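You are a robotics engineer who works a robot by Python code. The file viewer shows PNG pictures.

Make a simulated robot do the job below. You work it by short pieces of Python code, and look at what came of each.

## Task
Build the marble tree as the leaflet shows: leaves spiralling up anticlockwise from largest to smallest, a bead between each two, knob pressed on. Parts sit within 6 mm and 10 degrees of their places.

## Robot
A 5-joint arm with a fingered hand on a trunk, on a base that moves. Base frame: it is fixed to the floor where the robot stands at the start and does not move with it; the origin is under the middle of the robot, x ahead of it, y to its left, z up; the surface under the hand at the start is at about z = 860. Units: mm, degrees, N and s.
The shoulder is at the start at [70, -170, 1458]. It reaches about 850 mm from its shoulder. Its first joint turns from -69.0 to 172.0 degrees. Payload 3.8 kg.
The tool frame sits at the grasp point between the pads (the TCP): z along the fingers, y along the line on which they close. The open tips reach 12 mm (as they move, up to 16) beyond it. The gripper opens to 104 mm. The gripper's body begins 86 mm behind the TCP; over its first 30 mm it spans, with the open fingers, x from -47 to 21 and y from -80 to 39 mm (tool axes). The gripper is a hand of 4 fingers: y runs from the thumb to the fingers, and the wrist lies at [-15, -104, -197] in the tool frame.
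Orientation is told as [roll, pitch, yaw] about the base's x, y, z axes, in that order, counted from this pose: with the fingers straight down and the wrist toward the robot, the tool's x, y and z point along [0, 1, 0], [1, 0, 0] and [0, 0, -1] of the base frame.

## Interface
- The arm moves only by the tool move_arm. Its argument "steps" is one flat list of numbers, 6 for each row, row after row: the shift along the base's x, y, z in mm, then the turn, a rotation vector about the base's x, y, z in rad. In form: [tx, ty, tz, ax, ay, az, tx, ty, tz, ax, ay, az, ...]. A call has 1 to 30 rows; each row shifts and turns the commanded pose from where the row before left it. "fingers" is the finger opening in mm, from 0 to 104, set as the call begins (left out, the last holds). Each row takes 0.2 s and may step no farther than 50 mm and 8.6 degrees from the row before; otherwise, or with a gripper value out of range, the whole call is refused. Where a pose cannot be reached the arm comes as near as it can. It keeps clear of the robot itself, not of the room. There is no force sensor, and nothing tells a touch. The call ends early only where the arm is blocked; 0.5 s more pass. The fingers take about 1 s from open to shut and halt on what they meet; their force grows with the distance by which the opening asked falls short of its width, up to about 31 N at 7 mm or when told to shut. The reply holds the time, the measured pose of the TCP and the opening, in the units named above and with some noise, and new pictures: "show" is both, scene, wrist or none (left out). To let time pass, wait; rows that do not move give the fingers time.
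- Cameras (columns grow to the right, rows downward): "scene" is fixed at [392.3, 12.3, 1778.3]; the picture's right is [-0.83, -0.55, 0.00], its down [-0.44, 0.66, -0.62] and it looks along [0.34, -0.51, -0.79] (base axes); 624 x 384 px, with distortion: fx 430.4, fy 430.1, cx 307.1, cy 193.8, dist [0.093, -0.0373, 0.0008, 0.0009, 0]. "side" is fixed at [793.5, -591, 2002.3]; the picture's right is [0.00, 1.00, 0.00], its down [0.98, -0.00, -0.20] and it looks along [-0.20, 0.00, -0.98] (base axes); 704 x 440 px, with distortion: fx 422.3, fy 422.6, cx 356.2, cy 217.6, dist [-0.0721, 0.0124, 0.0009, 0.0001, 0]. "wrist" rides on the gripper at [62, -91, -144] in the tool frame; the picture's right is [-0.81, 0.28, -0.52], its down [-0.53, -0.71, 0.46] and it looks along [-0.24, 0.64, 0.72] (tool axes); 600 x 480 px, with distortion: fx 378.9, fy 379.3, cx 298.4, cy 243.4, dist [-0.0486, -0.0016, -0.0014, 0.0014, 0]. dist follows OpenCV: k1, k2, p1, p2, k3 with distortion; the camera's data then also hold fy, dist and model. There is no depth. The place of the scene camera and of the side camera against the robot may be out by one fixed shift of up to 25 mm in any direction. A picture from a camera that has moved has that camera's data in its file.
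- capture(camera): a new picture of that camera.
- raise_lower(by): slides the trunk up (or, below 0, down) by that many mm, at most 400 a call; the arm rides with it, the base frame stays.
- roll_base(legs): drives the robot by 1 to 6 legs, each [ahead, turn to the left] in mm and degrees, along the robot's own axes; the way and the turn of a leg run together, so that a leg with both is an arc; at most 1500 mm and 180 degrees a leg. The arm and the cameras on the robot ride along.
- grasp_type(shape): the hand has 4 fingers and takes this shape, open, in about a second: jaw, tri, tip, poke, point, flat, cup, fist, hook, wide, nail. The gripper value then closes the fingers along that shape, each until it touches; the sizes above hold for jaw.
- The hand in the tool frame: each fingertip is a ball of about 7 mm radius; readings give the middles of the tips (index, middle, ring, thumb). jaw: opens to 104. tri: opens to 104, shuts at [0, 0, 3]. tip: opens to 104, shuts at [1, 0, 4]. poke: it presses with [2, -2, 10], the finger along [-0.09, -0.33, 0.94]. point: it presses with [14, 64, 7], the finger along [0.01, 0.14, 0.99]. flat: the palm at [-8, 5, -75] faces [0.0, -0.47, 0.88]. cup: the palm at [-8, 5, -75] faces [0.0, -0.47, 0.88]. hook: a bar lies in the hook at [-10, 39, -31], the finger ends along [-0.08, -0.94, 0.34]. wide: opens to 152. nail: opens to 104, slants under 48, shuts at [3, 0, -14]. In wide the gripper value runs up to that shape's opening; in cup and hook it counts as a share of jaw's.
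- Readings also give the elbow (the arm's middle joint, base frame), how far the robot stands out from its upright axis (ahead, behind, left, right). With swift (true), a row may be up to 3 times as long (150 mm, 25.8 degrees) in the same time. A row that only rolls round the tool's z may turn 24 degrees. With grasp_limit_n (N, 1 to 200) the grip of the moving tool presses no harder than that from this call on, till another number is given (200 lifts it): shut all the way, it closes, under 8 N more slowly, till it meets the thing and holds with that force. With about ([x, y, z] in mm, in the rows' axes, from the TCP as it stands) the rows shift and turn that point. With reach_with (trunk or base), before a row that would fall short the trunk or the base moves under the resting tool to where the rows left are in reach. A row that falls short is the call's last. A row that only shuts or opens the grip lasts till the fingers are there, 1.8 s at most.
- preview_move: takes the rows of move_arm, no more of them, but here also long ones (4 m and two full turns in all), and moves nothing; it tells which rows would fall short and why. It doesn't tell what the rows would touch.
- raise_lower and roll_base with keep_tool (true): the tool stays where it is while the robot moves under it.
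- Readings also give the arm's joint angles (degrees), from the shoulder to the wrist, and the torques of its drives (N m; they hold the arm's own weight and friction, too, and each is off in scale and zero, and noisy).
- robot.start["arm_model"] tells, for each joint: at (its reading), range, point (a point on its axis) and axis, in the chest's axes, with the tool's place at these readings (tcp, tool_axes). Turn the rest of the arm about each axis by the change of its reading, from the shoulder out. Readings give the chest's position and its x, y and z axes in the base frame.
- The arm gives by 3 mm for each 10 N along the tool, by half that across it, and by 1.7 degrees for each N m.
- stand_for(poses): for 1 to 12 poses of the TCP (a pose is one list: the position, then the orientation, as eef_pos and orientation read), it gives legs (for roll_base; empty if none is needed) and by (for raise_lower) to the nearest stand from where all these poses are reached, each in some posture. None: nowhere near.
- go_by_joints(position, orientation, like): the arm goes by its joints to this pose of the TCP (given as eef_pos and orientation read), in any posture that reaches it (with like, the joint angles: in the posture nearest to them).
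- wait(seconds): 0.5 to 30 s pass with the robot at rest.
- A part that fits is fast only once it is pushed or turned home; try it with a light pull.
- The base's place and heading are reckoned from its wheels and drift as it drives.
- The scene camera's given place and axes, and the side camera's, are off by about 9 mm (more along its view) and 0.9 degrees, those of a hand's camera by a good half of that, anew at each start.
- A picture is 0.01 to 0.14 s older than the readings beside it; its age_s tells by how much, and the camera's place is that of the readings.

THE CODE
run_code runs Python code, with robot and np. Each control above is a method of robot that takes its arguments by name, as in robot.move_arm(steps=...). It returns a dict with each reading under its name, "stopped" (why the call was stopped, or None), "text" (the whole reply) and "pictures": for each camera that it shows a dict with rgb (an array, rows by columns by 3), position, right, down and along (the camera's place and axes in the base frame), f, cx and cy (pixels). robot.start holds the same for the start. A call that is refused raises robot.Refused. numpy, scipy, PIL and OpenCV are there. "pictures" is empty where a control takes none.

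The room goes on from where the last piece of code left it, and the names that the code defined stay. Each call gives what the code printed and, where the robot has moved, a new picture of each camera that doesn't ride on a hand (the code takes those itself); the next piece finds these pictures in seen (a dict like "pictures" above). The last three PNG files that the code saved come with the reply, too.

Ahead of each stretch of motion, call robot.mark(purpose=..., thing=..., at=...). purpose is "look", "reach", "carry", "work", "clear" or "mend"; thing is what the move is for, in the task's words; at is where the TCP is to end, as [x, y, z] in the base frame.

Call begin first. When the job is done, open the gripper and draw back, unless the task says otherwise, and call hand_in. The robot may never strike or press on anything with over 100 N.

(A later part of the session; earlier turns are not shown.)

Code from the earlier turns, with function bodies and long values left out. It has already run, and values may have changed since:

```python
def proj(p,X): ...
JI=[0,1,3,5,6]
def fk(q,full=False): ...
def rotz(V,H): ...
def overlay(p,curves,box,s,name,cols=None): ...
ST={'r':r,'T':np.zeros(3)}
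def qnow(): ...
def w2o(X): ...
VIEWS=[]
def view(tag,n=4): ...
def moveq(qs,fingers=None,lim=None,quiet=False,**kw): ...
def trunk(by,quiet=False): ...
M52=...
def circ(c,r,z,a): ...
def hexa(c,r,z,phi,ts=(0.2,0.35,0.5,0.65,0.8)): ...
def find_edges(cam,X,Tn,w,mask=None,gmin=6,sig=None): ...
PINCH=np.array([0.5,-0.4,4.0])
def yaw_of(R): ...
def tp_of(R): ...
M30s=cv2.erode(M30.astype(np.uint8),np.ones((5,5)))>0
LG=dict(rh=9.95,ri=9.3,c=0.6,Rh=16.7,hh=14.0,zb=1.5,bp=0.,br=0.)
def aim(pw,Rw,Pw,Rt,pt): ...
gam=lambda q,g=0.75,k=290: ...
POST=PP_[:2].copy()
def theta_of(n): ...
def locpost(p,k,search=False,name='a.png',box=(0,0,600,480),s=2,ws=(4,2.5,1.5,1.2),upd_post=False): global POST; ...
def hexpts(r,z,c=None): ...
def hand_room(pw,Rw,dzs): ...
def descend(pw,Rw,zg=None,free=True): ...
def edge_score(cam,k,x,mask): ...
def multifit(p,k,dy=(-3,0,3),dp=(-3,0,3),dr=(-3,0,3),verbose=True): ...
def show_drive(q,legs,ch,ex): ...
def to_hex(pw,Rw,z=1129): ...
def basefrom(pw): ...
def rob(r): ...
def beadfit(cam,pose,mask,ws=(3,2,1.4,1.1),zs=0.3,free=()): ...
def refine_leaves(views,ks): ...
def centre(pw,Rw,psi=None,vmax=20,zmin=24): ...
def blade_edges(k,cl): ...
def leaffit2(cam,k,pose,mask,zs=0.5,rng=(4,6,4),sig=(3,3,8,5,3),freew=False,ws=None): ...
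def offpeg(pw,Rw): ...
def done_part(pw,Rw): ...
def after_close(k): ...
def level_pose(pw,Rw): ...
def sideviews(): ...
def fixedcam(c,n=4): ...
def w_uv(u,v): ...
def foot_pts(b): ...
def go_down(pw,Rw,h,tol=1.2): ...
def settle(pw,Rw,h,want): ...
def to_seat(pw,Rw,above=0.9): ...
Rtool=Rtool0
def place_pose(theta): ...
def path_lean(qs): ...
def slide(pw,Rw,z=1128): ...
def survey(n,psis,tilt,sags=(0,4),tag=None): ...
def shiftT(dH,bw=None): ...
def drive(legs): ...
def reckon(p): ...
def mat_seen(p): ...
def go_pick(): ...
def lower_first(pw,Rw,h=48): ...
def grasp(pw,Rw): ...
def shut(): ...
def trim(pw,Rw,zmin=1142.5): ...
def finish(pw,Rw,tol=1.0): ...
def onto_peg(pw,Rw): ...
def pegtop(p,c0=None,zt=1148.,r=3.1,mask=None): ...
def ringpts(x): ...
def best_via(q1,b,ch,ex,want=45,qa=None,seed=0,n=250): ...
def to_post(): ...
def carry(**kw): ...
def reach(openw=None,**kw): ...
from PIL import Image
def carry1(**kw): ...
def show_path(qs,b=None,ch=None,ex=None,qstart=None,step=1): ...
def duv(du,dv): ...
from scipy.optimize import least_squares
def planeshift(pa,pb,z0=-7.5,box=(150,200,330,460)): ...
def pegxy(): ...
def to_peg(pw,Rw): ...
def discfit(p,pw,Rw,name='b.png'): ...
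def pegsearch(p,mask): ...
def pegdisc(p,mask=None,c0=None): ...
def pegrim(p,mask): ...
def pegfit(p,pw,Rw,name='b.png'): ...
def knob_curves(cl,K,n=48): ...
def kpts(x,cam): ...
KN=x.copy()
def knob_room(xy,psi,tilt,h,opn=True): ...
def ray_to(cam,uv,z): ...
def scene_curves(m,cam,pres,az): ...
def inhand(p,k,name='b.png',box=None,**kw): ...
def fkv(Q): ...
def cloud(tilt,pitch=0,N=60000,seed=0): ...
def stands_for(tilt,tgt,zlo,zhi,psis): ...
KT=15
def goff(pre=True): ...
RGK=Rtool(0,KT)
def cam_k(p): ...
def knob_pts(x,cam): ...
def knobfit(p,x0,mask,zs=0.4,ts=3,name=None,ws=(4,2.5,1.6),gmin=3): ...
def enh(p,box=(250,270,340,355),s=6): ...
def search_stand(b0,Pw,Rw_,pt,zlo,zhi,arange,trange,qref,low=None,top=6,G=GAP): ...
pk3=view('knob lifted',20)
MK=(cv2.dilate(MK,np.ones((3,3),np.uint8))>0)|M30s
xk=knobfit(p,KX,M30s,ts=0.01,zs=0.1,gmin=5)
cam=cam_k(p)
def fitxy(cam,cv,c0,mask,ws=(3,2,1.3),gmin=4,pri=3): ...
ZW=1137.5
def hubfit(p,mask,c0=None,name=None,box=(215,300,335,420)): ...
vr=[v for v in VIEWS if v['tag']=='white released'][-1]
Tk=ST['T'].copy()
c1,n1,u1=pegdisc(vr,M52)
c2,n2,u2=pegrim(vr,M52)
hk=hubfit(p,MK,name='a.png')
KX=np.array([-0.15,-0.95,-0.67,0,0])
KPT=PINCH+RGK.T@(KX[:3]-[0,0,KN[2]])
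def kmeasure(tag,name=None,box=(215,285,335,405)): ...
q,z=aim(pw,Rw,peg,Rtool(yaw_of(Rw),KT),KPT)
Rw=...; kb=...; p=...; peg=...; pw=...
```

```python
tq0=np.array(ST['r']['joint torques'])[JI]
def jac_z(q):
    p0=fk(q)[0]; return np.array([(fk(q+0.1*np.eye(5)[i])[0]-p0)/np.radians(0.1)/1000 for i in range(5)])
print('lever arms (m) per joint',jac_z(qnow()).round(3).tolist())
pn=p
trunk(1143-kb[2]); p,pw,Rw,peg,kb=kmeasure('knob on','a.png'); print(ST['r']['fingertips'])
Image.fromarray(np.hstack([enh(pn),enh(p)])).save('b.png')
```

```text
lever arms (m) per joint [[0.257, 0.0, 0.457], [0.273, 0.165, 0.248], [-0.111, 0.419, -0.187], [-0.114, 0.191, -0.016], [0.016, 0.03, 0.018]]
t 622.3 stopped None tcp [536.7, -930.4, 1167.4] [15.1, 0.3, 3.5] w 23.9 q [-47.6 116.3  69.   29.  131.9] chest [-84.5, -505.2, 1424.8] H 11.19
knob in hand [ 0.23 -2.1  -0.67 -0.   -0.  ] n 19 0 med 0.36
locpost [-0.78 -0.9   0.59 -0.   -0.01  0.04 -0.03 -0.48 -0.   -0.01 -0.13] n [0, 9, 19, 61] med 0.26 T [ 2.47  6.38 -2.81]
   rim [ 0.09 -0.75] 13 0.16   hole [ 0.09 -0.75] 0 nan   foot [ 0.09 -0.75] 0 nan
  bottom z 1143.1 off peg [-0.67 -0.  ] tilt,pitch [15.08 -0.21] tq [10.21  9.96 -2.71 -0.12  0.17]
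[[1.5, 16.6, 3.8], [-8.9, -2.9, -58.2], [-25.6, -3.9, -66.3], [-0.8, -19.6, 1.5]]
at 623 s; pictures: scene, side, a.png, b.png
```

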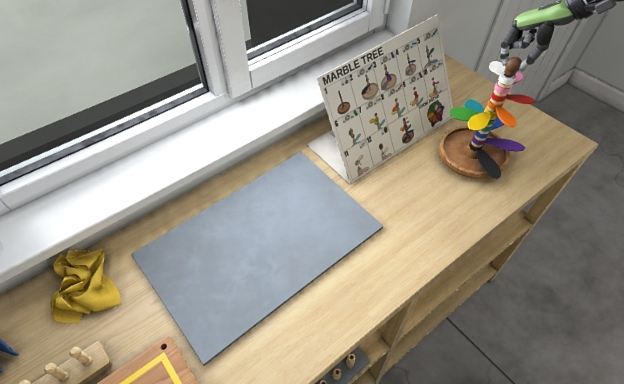

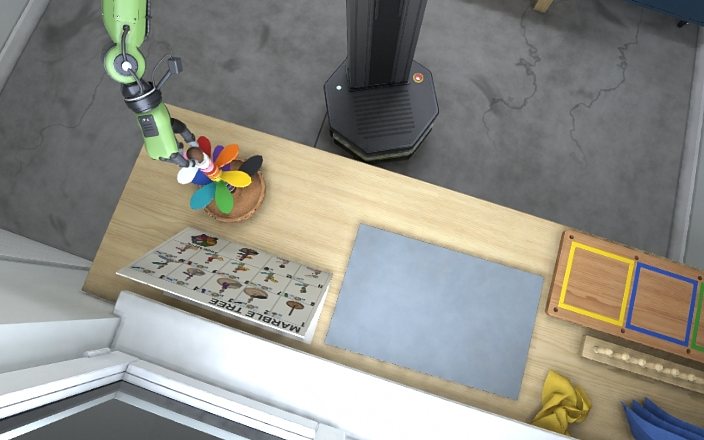

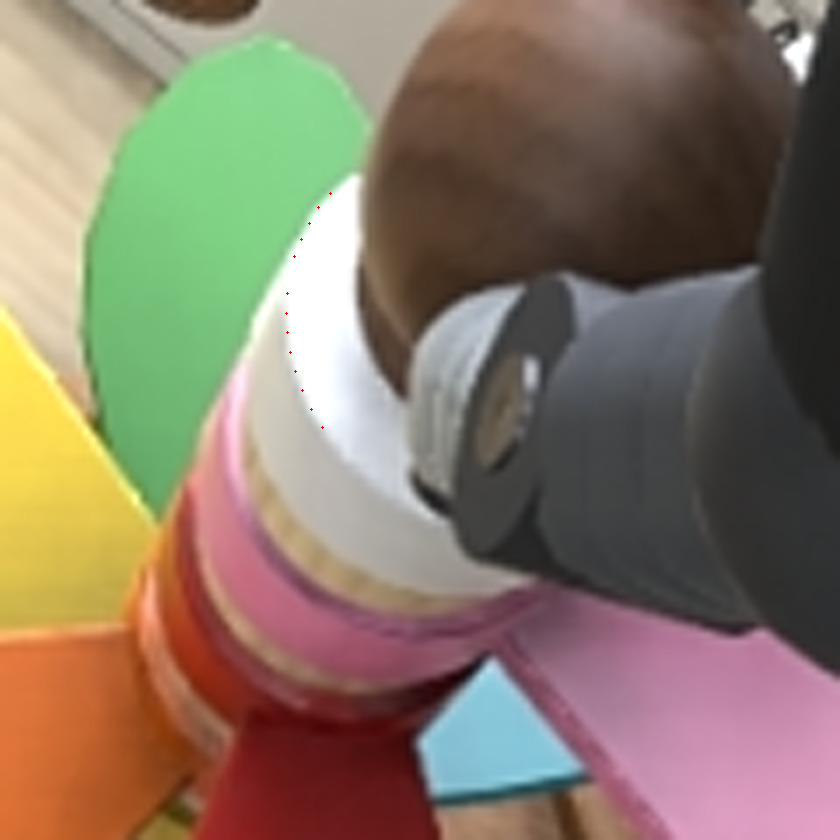

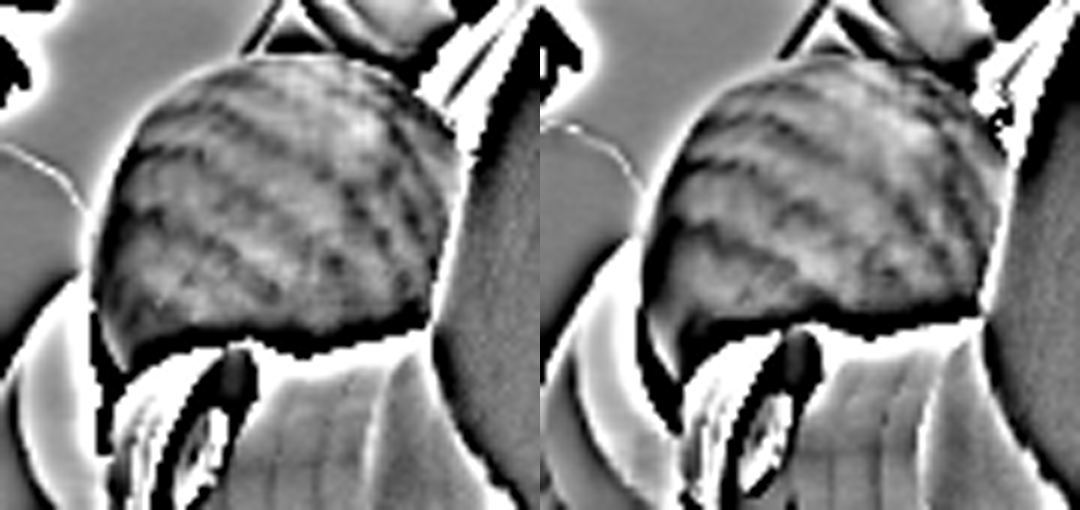

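```python
robot.mark(purpose="work",thing="knob",at=[float(v) for v in np.r_[w2o(pw[:2]),pw[2]-9]])
pon=p; tq1=np.array(ST['r']['joint torques'])[JI]
trunk(-8.5); p,pw,Rw,peg,kb=kmeasure('knob pressed','a.png'); print(ST['r']['fingertips']); print('dtq',np.array(ST['r']['joint torques'])[JI]-tq1)
Image.fromarray(np.hstack([enh(pon),enh(p)])).save('b.png')
```

```text
t 623.4 stopped None tcp [536.3, -930.2, 1163.3] [14.9, 0.1, 3.5] w 20.6 q [-47.5 116.5  68.7  29.3 132. ] chest [-86.3, -503.8, 1415.1] H 11.19
knob in hand [ 0.71 -1.77 -0.67  0.    0.  ] n 18 2 med 0.36
locpost [ 0.15 -0.39  0.54 -0.    0.   -0.04 -0.14 -0.45  0.   -0.09 -0.15] n [0, 12, 19, 59] med 0.27 T [ 3.44  6.79 -2.85]
   rim [ 0.19 -0.55] 11 0.08   hole [ 0.19 -0.55] 0 nan   foot [ 0.19 -0.55] 0 nan
  bottom z 1138.3 off peg [-0.54  0.42] tilt,pitch [14.95 -0.05] tq [ 7.73  8.12 -1.8  -0.06  0.09]
[[0.0, 15.7, 4.2], [-8.9, -2.9, -58.2], [-25.6, -3.9, -66.3], [-1.1, -18.0, 1.1]]
dtq [-2.48 -1.84  0.91  0.06 -0.08]
at 623 s; pictures: scene, side, a.png, b.png
```

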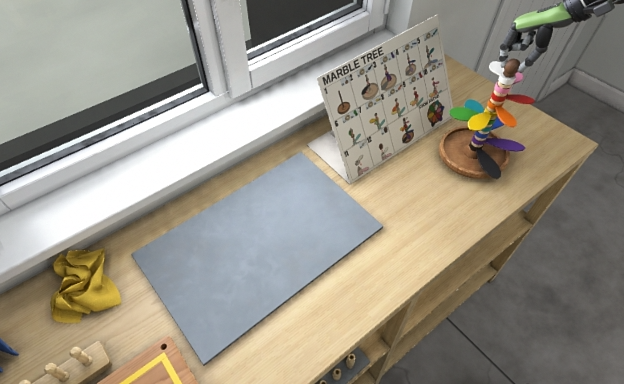

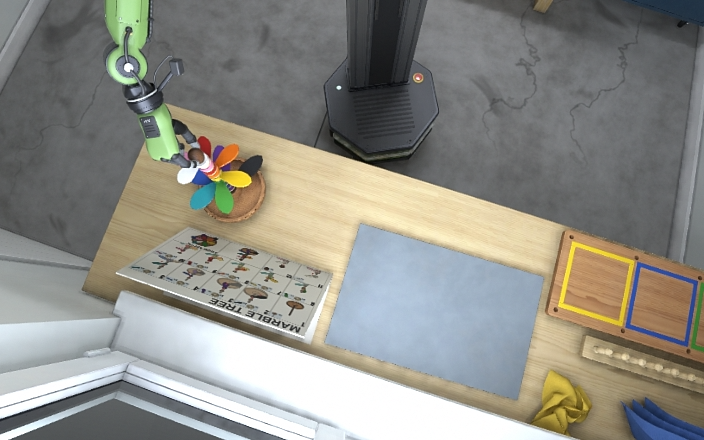

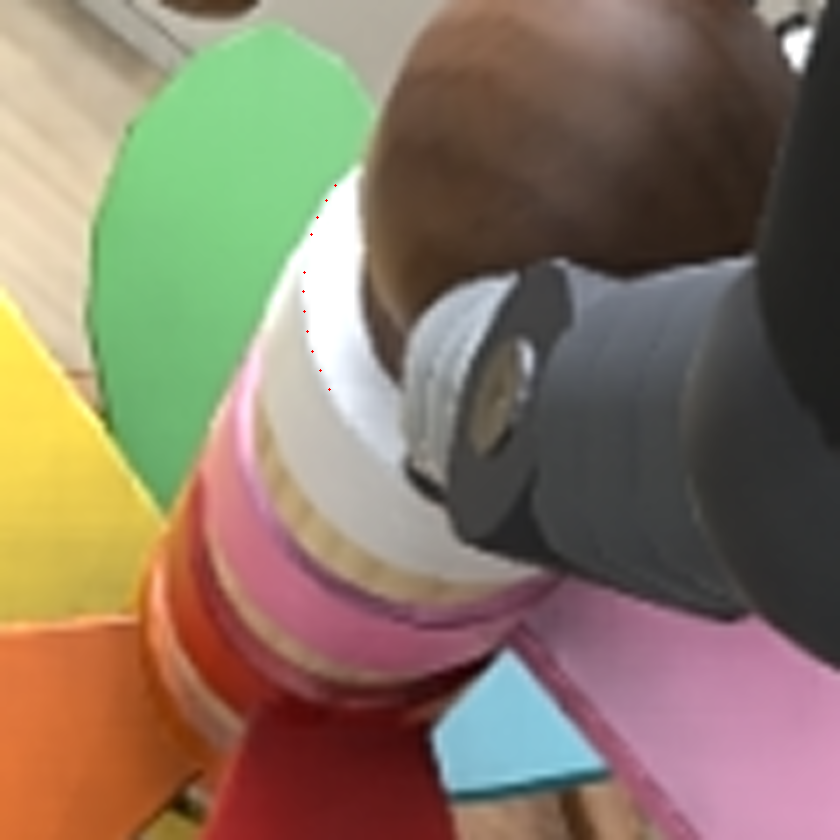

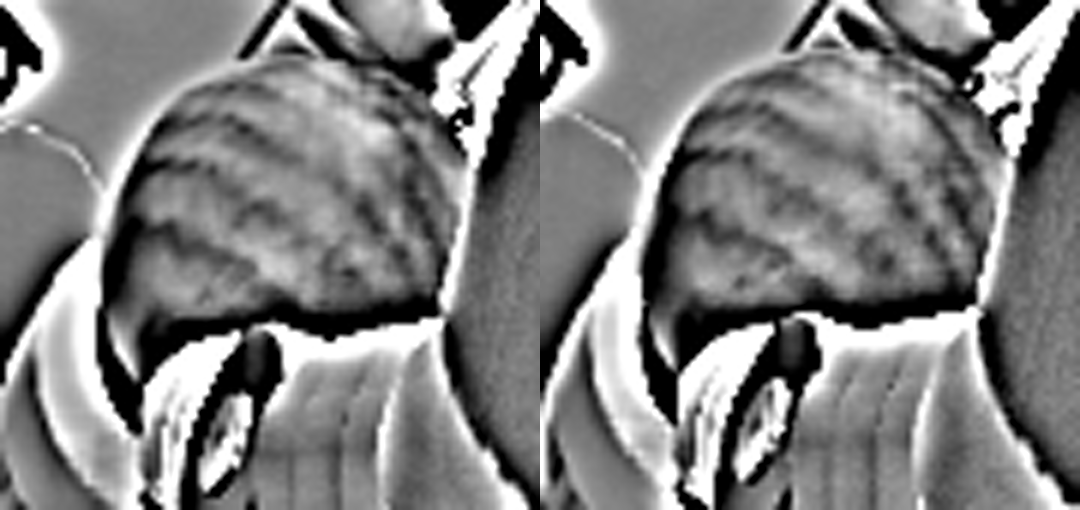

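```python
ppr=p
trunk(-8); p,pw,Rw,peg,kb=kmeasure('knob pressed 2','a.png'); print(ST['r']['fingertips']); print('dtq',np.array(ST['r']['joint torques'])[JI]-tq1)
Image.fromarray(np.hstack([enh(ppr),enh(p)])).save('b.png')
```

```text
t 624.1 stopped None tcp [536.8, -930.7, 1160.7] [14.8, -0.2, 3.4] w 20.4 q [-47.4 116.7  68.4  29.4 132.1] chest [-87.7, -502.1, 1408.6] H 11.18
knob in hand [ 0.81 -1.03 -0.67  0.    0.  ] n 17 4 med 0.39
locpost [ 0.28 -0.46  0.74 -0.   -0.02  0.08  0.   -0.46  0.   -0.   -0.11] n [0, 11, 19, 60] med 0.25 T [ 2.4   6.11 -2.77]
   rim [ 0.22 -0.79] 11 0.13   hole [ 0.22 -0.79] 0 nan   foot [ 0.22 -0.79] 0 nan
  bottom z 1135.7 off peg [ 0.29 -0.06] tilt,pitch [14.77  0.22] tq [ 2.46  5.49  0.42 -0.08 -0.09]
[[0.0, 15.7, 4.2], [-8.3, -2.4, -58.5], [-25.6, -3.9, -66.3], [0.1, -18.4, 2.8]]
dtq [-7.75 -4.47  3.13  0.04 -0.26]
at 624 s; pictures: scene, side, a.png, b.png
```

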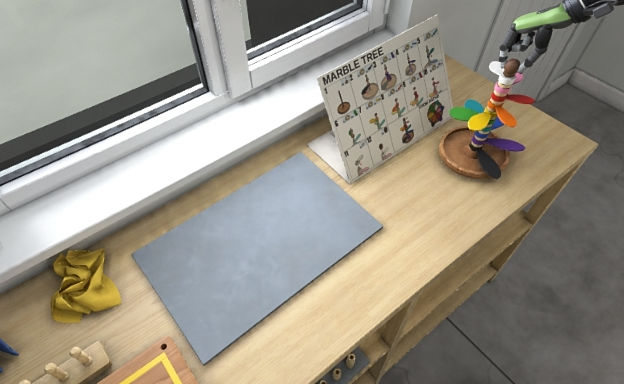

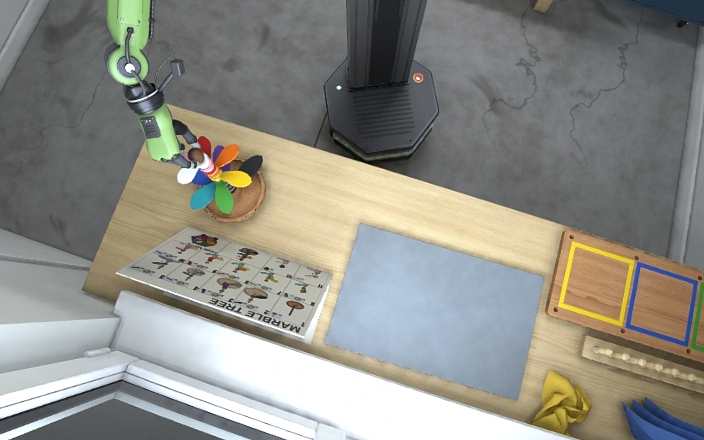

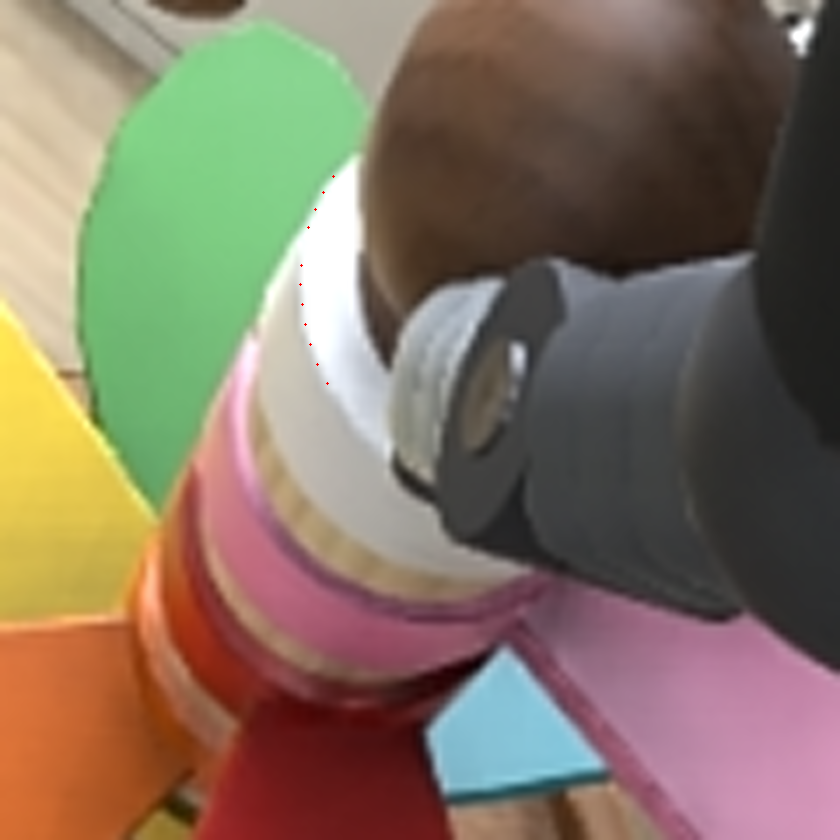

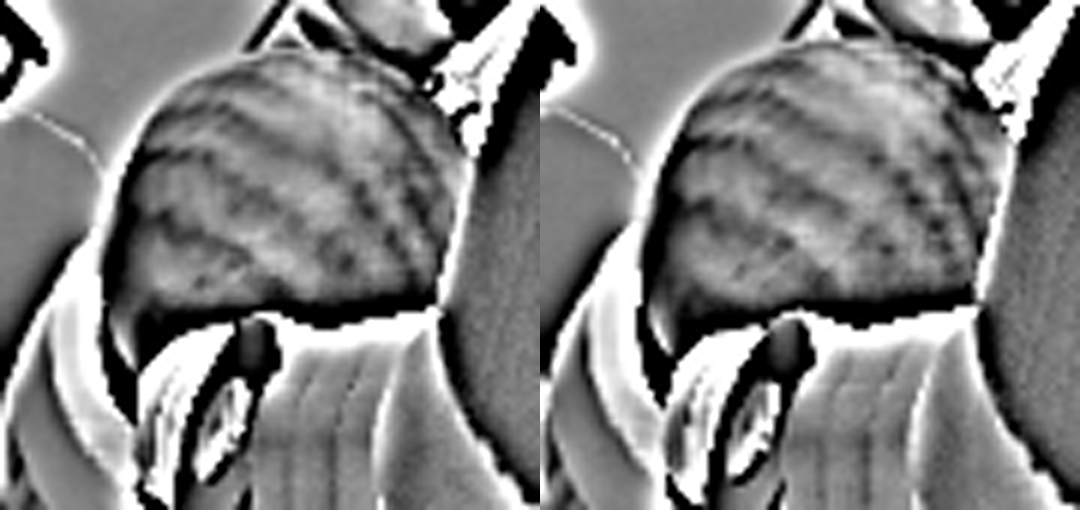

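```python
import inspect
from PIL import Image
import cv2
def cap(cam,n=8):
    ims=[]
    for i in range(n):
        c=robot.capture(camera=cam); pp=c['pictures'][cam]; ims.append(pp['rgb'].astype(float))
    pp=dict(pp); pp['rgb']=np.mean(ims,0); return pp
pw_=cap('wrist',12); ps_=cap('scene',12); pd_=cap('side',12)
def crop(p,box,s=4,g=1.0):
    x0,y0,x1,y1=box; im=np.clip(p['rgb'][y0:y1,x0:x1],0,255); im=255*(im/255)**g
    return Image.fromarray(cv2.resize(im.astype(np.uint8),None,fx=s,fy=s,interpolation=cv2.INTER_CUBIC))
crop(pw_,(0,0,600,480),2).save('w_full.png')
crop(pw_,(195,230,375,410),5).save('w_zoom.png')
crop(ps_,(0,0,624,384),2).save('s_full.png')
print(KPT)
```

```text
[-5.86 -0.55 24.05]
at 624 s; pictures: w_full.png, w_zoom.png, s_full.png
```

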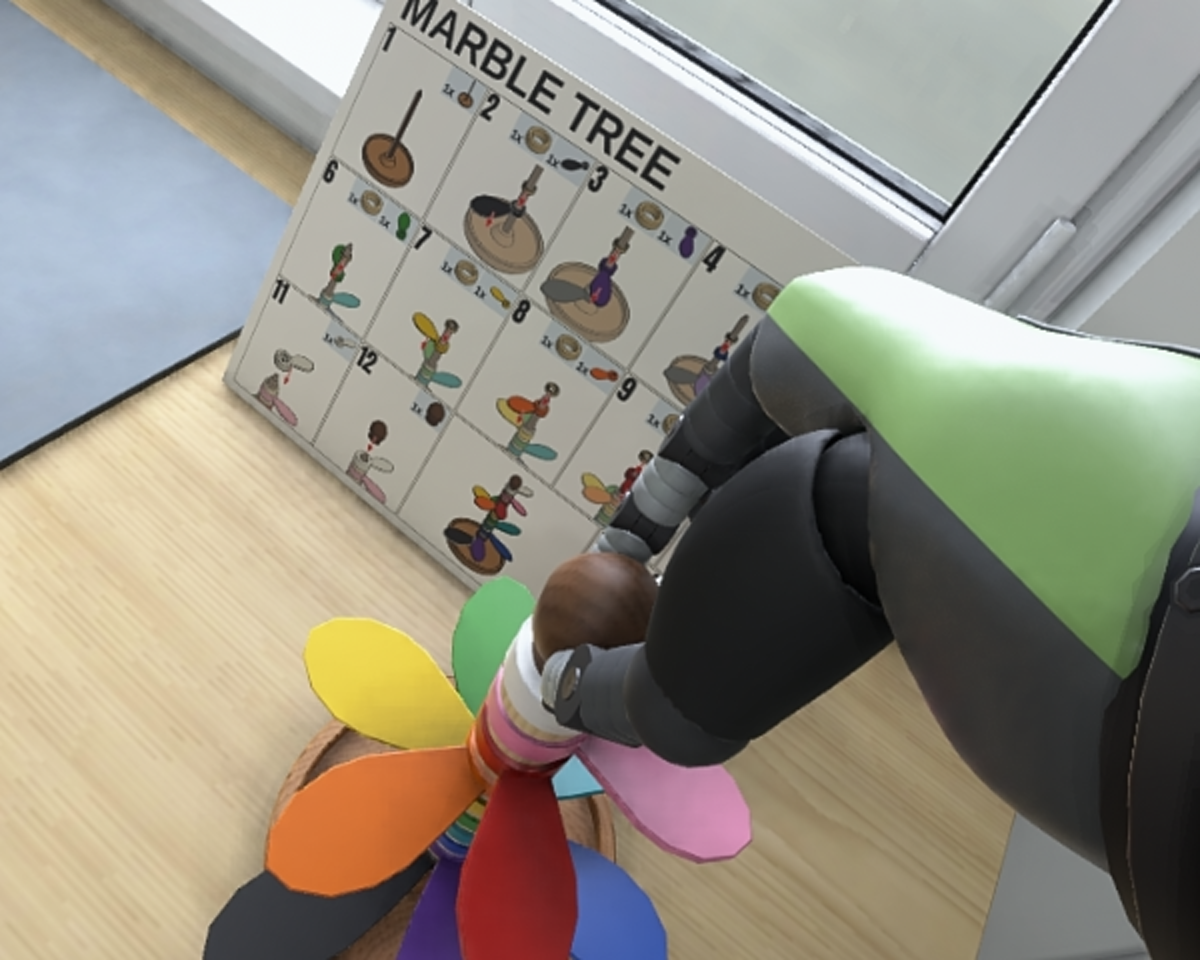

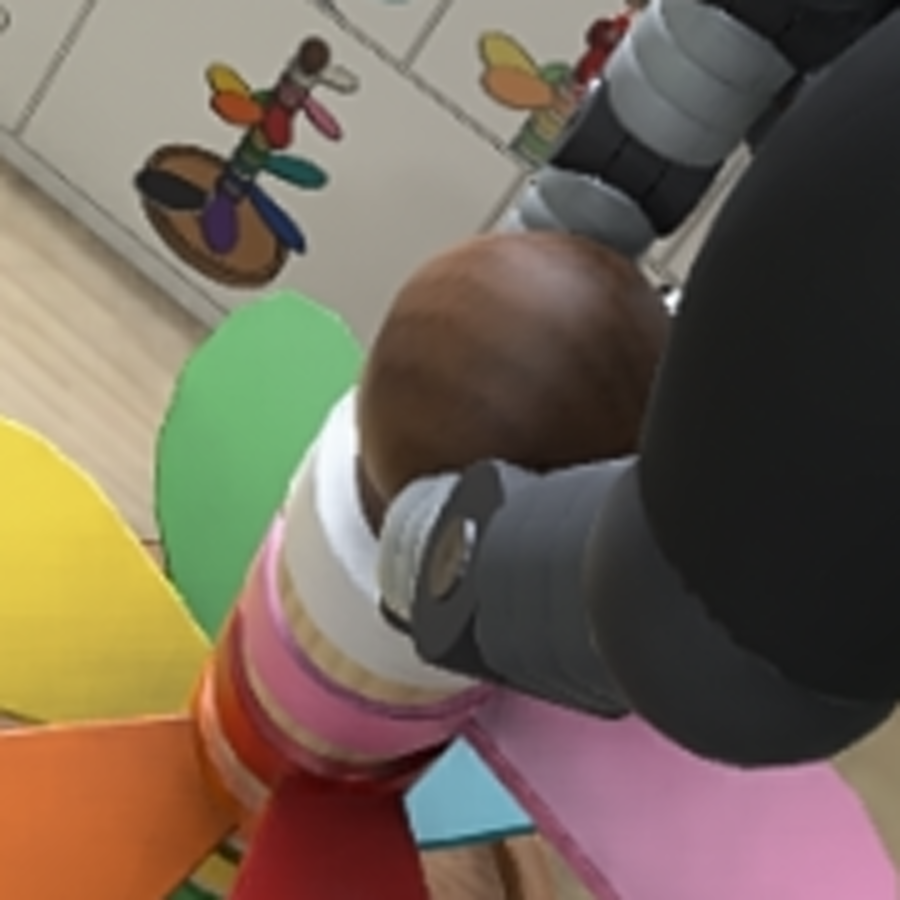

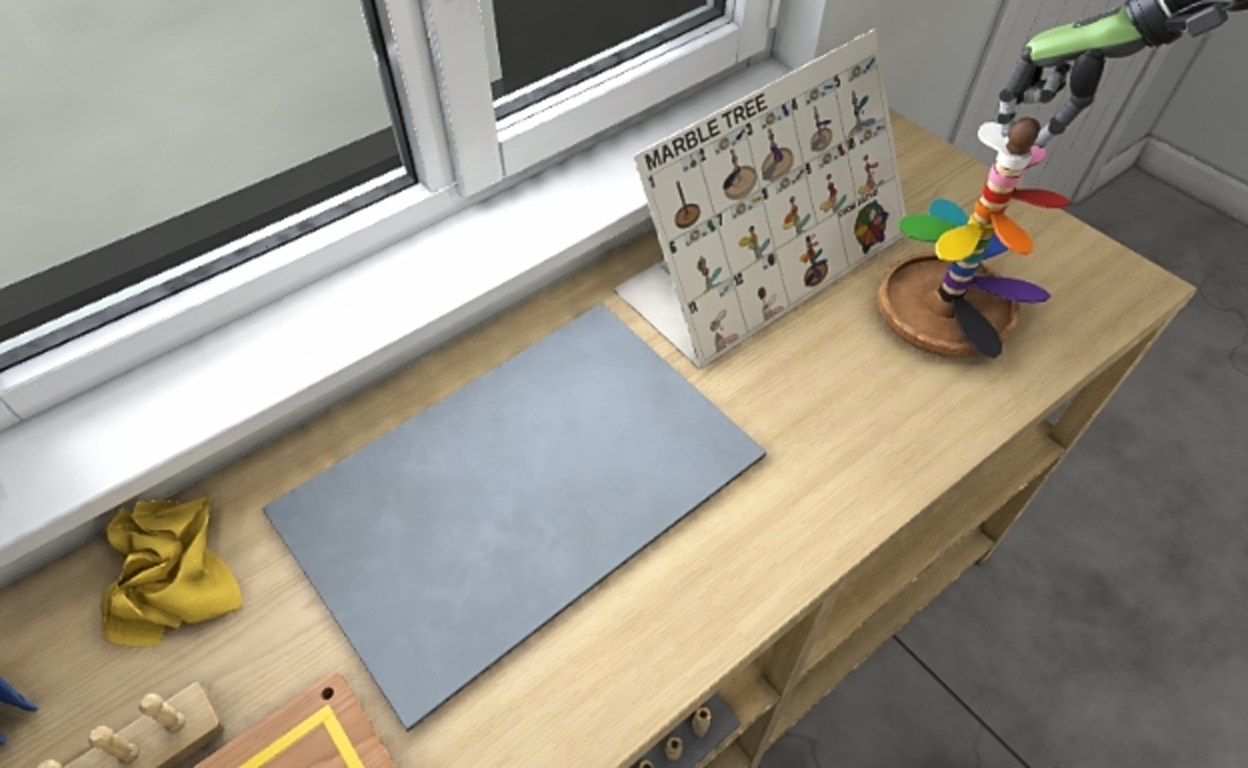

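```python
pA,pwA,RwA,pegA,kbA=kmeasure('knob_p2b')
robot.mark(purpose="work",thing="knob",at=[536.8,-930.7,1158.0])
r=trunk(-5)
print(r['chest position'],r['eef_pos'],r['fingertips'][0],r['fingertips'][3],'dtq',np.array(r['joint torques'])[JI]-tq1)
pB,pwB,RwB,pegB,kbB=kmeasure('knob_p3')
a=np.array(crop(pA,(195,230,375,410),4)); b=np.array(crop(pB,(195,230,375,410),4))
Image.fromarray(np.hstack([a,b])).save('cmp.png')
```

```text
knob in hand [ 0.81 -1.02 -0.67  0.    0.  ] n 17 4 med 0.39
locpost [ 0.02 -0.46  0.74 -0.   -0.02  0.    0.   -0.47 -0.   -0.   -0.11] n [0, 11, 19, 60] med 0.26 T [ 2.4   6.11 -2.77]
   rim [ 0.22 -0.8 ] 11 0.12   hole [ 0.22 -0.8 ] 0 nan   foot [ 0.22 -0.8 ] 0 nan
  bottom z 1135.7 off peg [ 0.3  -0.05] tilt,pitch [14.77  0.22] tq [ 2.46  5.49  0.42 -0.08 -0.09]
t 625.0 stopped None tcp [536.4, -930.1, 1147.8] [15.1, -0.1, 3.5] w 19.4 q [-47.4 116.4  68.9  29.1 132. ] chest [-85.6, -504.3, 1401.4] H 11.2
[-85.6, -504.3, 1401.4] [536.4, -930.1, 1147.8] [-0.9, 14.8, 3.7] [0.1, -18.4, 2.8] dtq [-0.77 -0.83  1.02  0.32 -0.03]
knob in hand [ 1.02 -1.05 -0.67 -0.   -0.  ] n 11 3 med 0.61
locpost [-0.8  -0.76  0.46 -0.02  0.01 -0.   -0.11 -0.59  0.   -0.05 -0.14] n [0, 13, 17, 60] med 0.27 T [ 1.77  5.97 -2.78]
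   rim [-0.69 -0.13] 2 0.01   hole [-0.69 -0.13] 0 nan   foot [-0.69 -0.13] 0 nan
  bottom z 1123.0 off peg [ 0.46 -0.42] tilt,pitch [15.03  0.06] tq [ 9.44  9.13 -1.69  0.2   0.14]
at 625 s; pictures: scene, side, cmp.png
```

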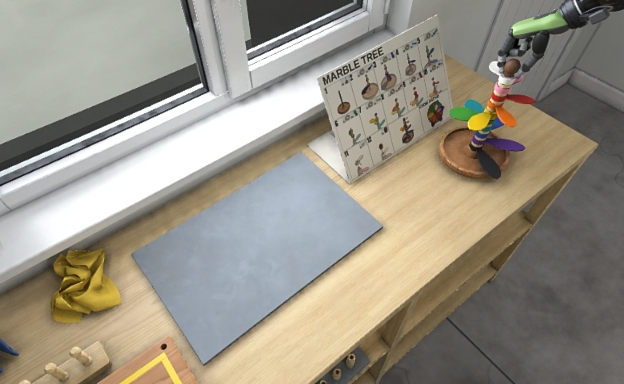

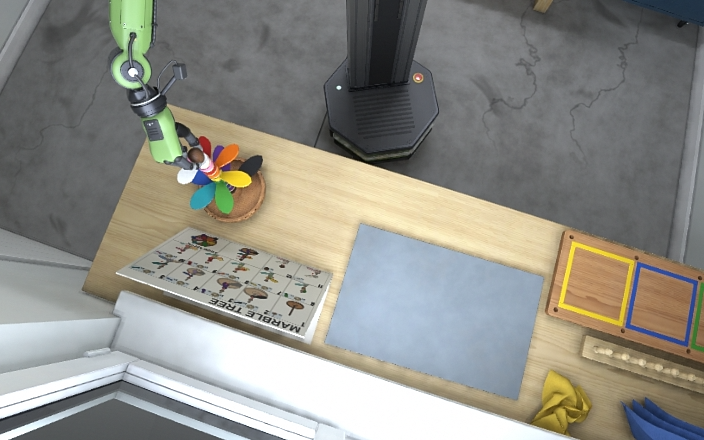

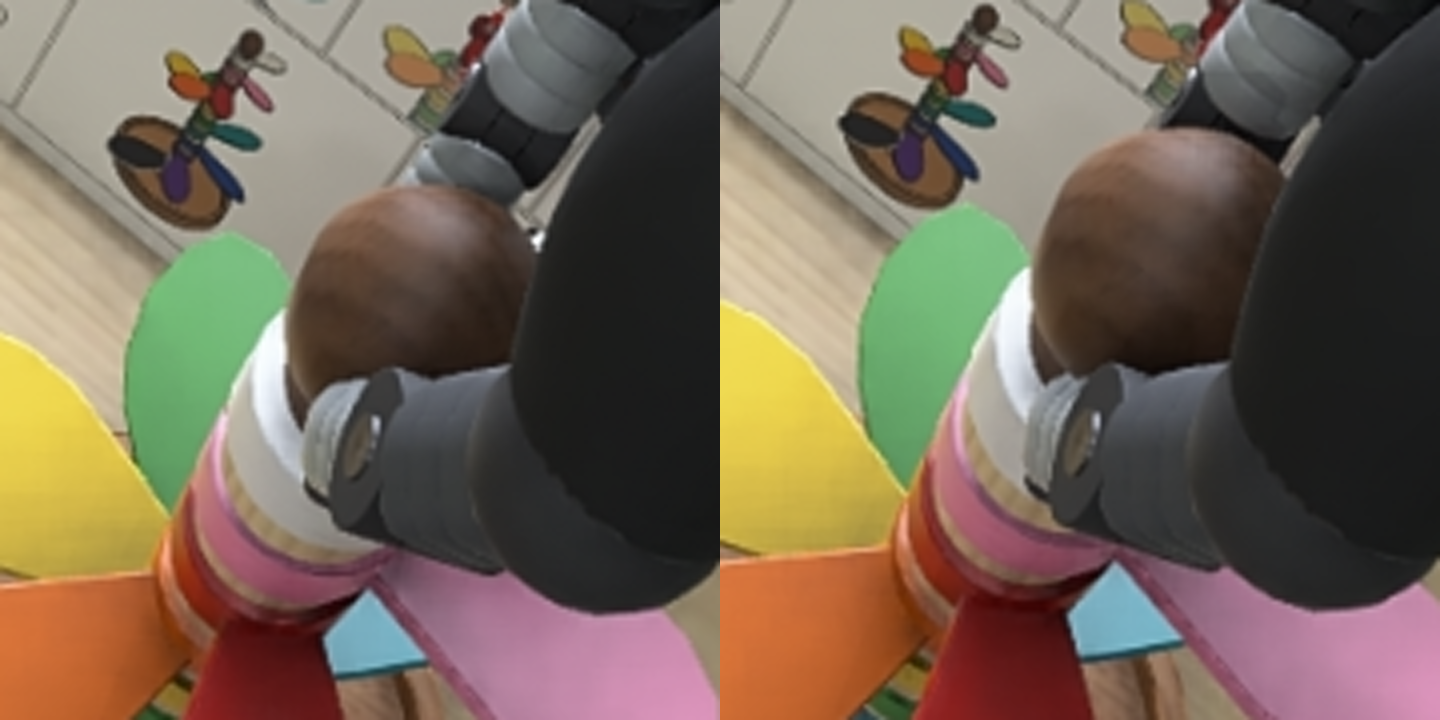

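```python
ps2=cap('scene',16); pd2=cap('side',16)
a=np.array(crop(ps_,(470,30,560,120),8)); b=np.array(crop(ps2,(470,30,560,120),8))
Image.fromarray(np.hstack([a,b])).save('cmp_s.png')
a=np.array(crop(pd_,(160,115,250,205),8)); b=np.array(crop(pd2,(160,115,250,205),8))
Image.fromarray(np.hstack([a,b])).save('cmp_d.png')
crop(pB,(0,0,600,480),2).save('w_full.png')
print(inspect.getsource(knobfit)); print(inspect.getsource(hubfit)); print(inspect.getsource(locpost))
print(pwA,pwB)
```

```text
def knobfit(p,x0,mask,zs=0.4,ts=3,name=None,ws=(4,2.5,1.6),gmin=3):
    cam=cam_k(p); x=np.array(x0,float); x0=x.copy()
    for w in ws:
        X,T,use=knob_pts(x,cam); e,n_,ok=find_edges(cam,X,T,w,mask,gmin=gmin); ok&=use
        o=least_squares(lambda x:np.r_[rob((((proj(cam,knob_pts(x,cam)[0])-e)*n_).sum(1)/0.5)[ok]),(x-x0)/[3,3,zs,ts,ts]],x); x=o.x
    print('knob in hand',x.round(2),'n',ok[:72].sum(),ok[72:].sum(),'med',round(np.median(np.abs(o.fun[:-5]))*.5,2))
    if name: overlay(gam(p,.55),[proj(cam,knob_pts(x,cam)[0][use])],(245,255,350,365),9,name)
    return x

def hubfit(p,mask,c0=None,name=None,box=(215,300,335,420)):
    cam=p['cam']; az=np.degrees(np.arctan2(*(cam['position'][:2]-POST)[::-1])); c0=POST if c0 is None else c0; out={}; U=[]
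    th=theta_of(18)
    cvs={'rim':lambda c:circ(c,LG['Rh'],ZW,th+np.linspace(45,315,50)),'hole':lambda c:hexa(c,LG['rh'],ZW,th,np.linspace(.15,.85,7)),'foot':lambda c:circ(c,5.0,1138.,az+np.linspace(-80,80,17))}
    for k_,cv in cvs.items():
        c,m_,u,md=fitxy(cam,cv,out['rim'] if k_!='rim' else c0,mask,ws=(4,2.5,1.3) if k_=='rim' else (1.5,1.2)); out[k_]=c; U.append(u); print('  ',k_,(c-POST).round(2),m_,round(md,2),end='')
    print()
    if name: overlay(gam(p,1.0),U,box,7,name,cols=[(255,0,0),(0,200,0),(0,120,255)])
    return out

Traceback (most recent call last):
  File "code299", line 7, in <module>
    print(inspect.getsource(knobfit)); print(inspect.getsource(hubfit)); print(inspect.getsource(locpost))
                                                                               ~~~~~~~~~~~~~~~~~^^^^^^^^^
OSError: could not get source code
at 625 s; pictures: cmp_s.png, cmp_d.png, w_full.png
```

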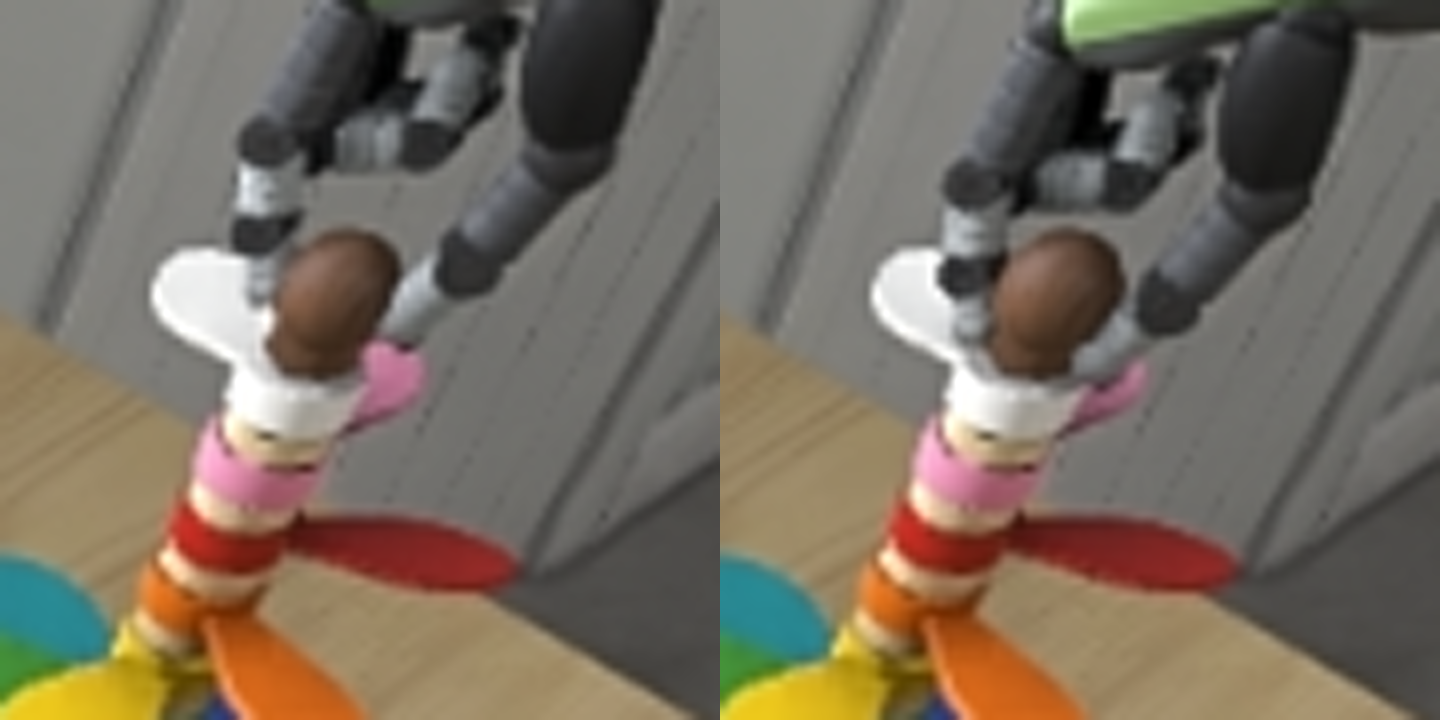

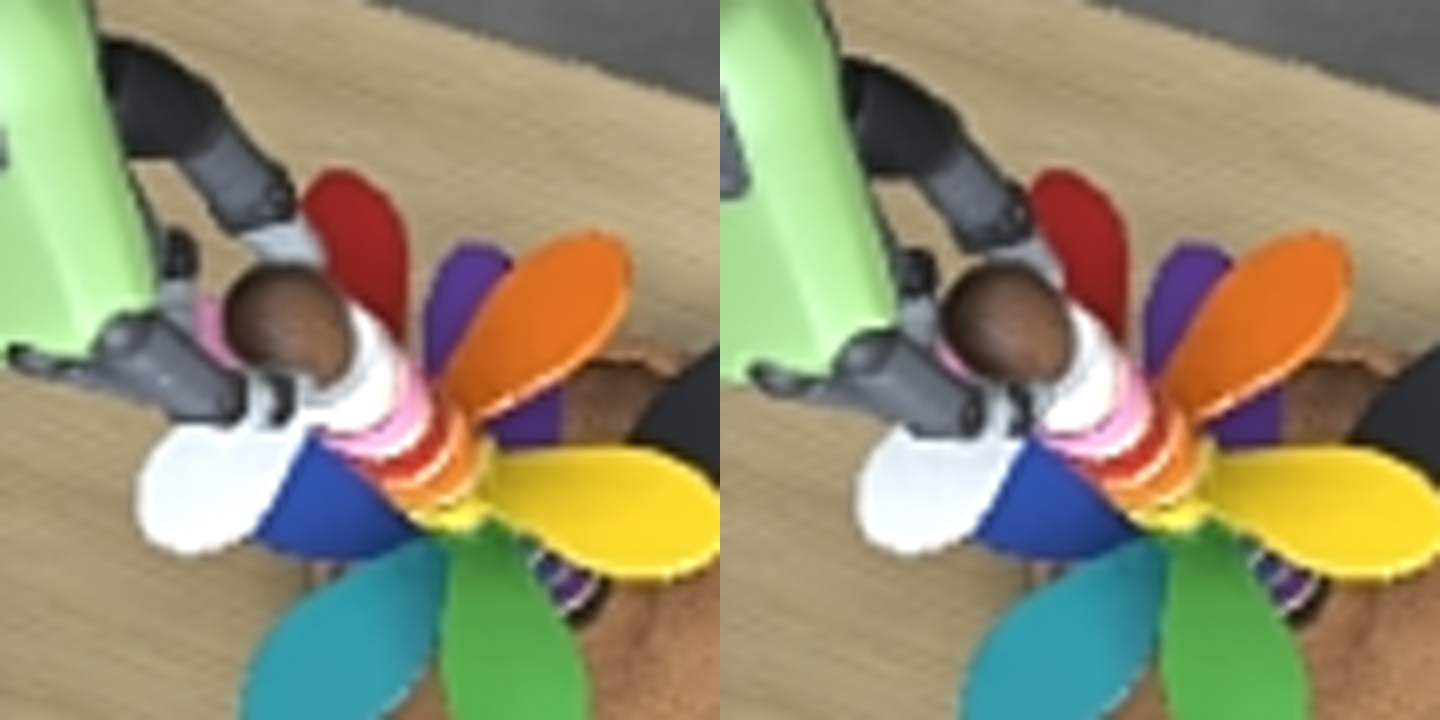

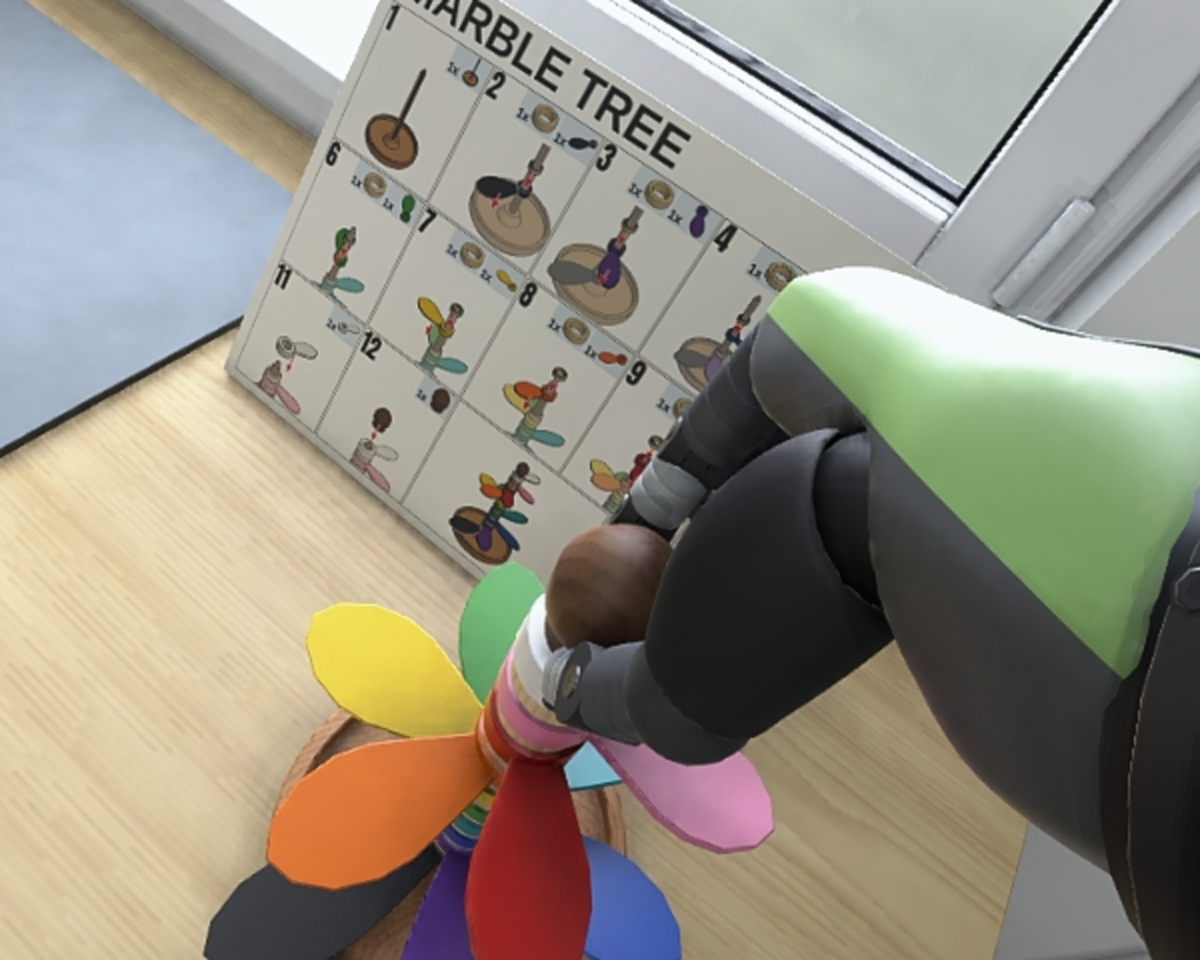

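```python
print(KX)
for tag,p in (('A',pA),('B',pB)):
    x0=np.array(KX,float)
    if tag=='B': x0[2]-=0
    print(tag,p['cam']['position'])
```

```text
[-0.15 -0.95 -0.67  0.    0.  ]
A [ 395.98 -927.76 1322.02]
B [ 395.73 -928.34 1309.74]
at 625 s; pictures: none, as the robot has not moved
```

```python
print(KN, ZW)
def kworld(p,mask,z0=1138.,name=None,box=(235,240,355,370)):
    cam=p['cam']; x=np.r_[POST,z0]
    def pts(x):
        X,T,use=knob_curves(cam['position']-x,KN[2:],n=72); return X+x,T,use
    x0=x.copy()
    for w in (5,3,1.6):
        X,T,use=pts(x); e,n_,ok=find_edges(cam,X,T,w,mask,gmin=4); ok&=use
        o=least_squares(lambda x:np.r_[rob((((proj(cam,pts(x)[0])-e)*n_).sum(1)/0.5)[ok]),(x-x0)/[.5,.5,10]],x); x=o.x
    print('knob bottom',(x-np.r_[POST,0]).round(2),'n',ok[:72].sum(),ok[72:].sum(),'med',round(np.median(np.abs(o.fun[:-3]))*.5,2))
    X,T,use=pts(x)
    if name: overlay(gam(p,.6),[proj(cam,X[use]),proj(cam,circ(POST,LG['Rh'],ZW,np.linspace(0,360,60)))],box,7,name,cols=[(255,0,0),(0,200,0)])
    return x
kworld(pA,MK,name='ka.png'); kworld(pB,MK,name='kb.png')
```

```text
[ 990.95 -241.71   20.34   16.18   18.3    12.15] 1137.5
knob bottom [   0.      0.05 1137.36] n 3 0 med 0.17
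Traceback (most recent call last):
  File "code301", line 14, in <module>
    kworld(pA,MK,name='ka.png'); kworld(pB,MK,name='kb.png')
    ~~~~~~^^^^^^^^^^^^^^^^^^^^^
  File "code301", line 12, in kworld
    if name: overlay(gam(p,.6),[proj(cam,X[use]),proj(cam,circ(POST,LG['Rh'],ZW,np.linspace(0,360,60)))],box,7,name,cols=[(255,0,0),(0,200,0)])
             ~~~~~~~^^^^^^^^^^^^^^^^^^^^^^^^^^^^^^^^^^^^^^^^^^^^^^^^^^^^^^^^^^^^^^^^^^^^^^^^^^^^^^^^^^^^^^^^^^^^^^^^^^^^^^^^^^^^^^^^^^^^^^^^^^^
  File "code13", line 15, in overlay
    pts=((np.array(c)-box[:2]+0.5)*s-0.5)
          ~~~~~~~~~~~^~~~~~~~
ValueError: operands could not be broadcast together with shapes (2,6) (2,)
at 625 s; pictures: none, as the robot has not moved
```

```python
def kworld(p,mask,z0=1138.,name=None,box=(235,240,355,370),gmin=4):
    cam=p['cam']; x=np.r_[POST,z0]
    def pts(x):
        X,T,use=knob_curves(cam['position']-x,KN[2:],n=72); return X+x,T,use
    x0=x.copy()
    for w in (5,3,1.6):
        X,T,use=pts(x); e,n_,ok=find_edges(cam,X,T,w,mask,gmin=gmin); ok&=use
        o=least_squares(lambda x:np.r_[rob((((proj(cam,pts(x)[0])-e)*n_).sum(1)/0.5)[ok]),(x-x0)/[.5,.5,10]],x); x=o.x
    print('knob bottom',(x-np.r_[POST,0]).round(2),'n',ok[:72].sum(),ok[72:].sum(),'med',round(np.median(np.abs(o.fun[:-3]))*.5,2))
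    X,T,use=pts(x)
    if name: overlay(gam(p,.6),[proj(cam,X[use]),proj(cam,circ(POST,LG['Rh'],ZW,np.linspace(0,360,60))[0])],box,7,name,cols=[(255,0,0),(0,200,0)])
    return x
MH=np.zeros((480,600),np.uint8)
cv2.fillPoly(MH,[np.array([(268,330),(280,320),(322,318),(322,295),(335,270),(600,100),(600,480),(380,390),(290,372),(268,356)])],1); MH=MH.astype(bool)
kworld(pA,MH,name='ka.png'); kworld(pB,MH,name='kb.png')
```

```text
knob bottom [  -0.15   -0.83 1139.6 ] n 28 2 med 0.3
knob bottom [  -0.26   -0.78 1139.48] n 27 3 med 0.31
at 625 s; pictures: ka.png, kb.png
```

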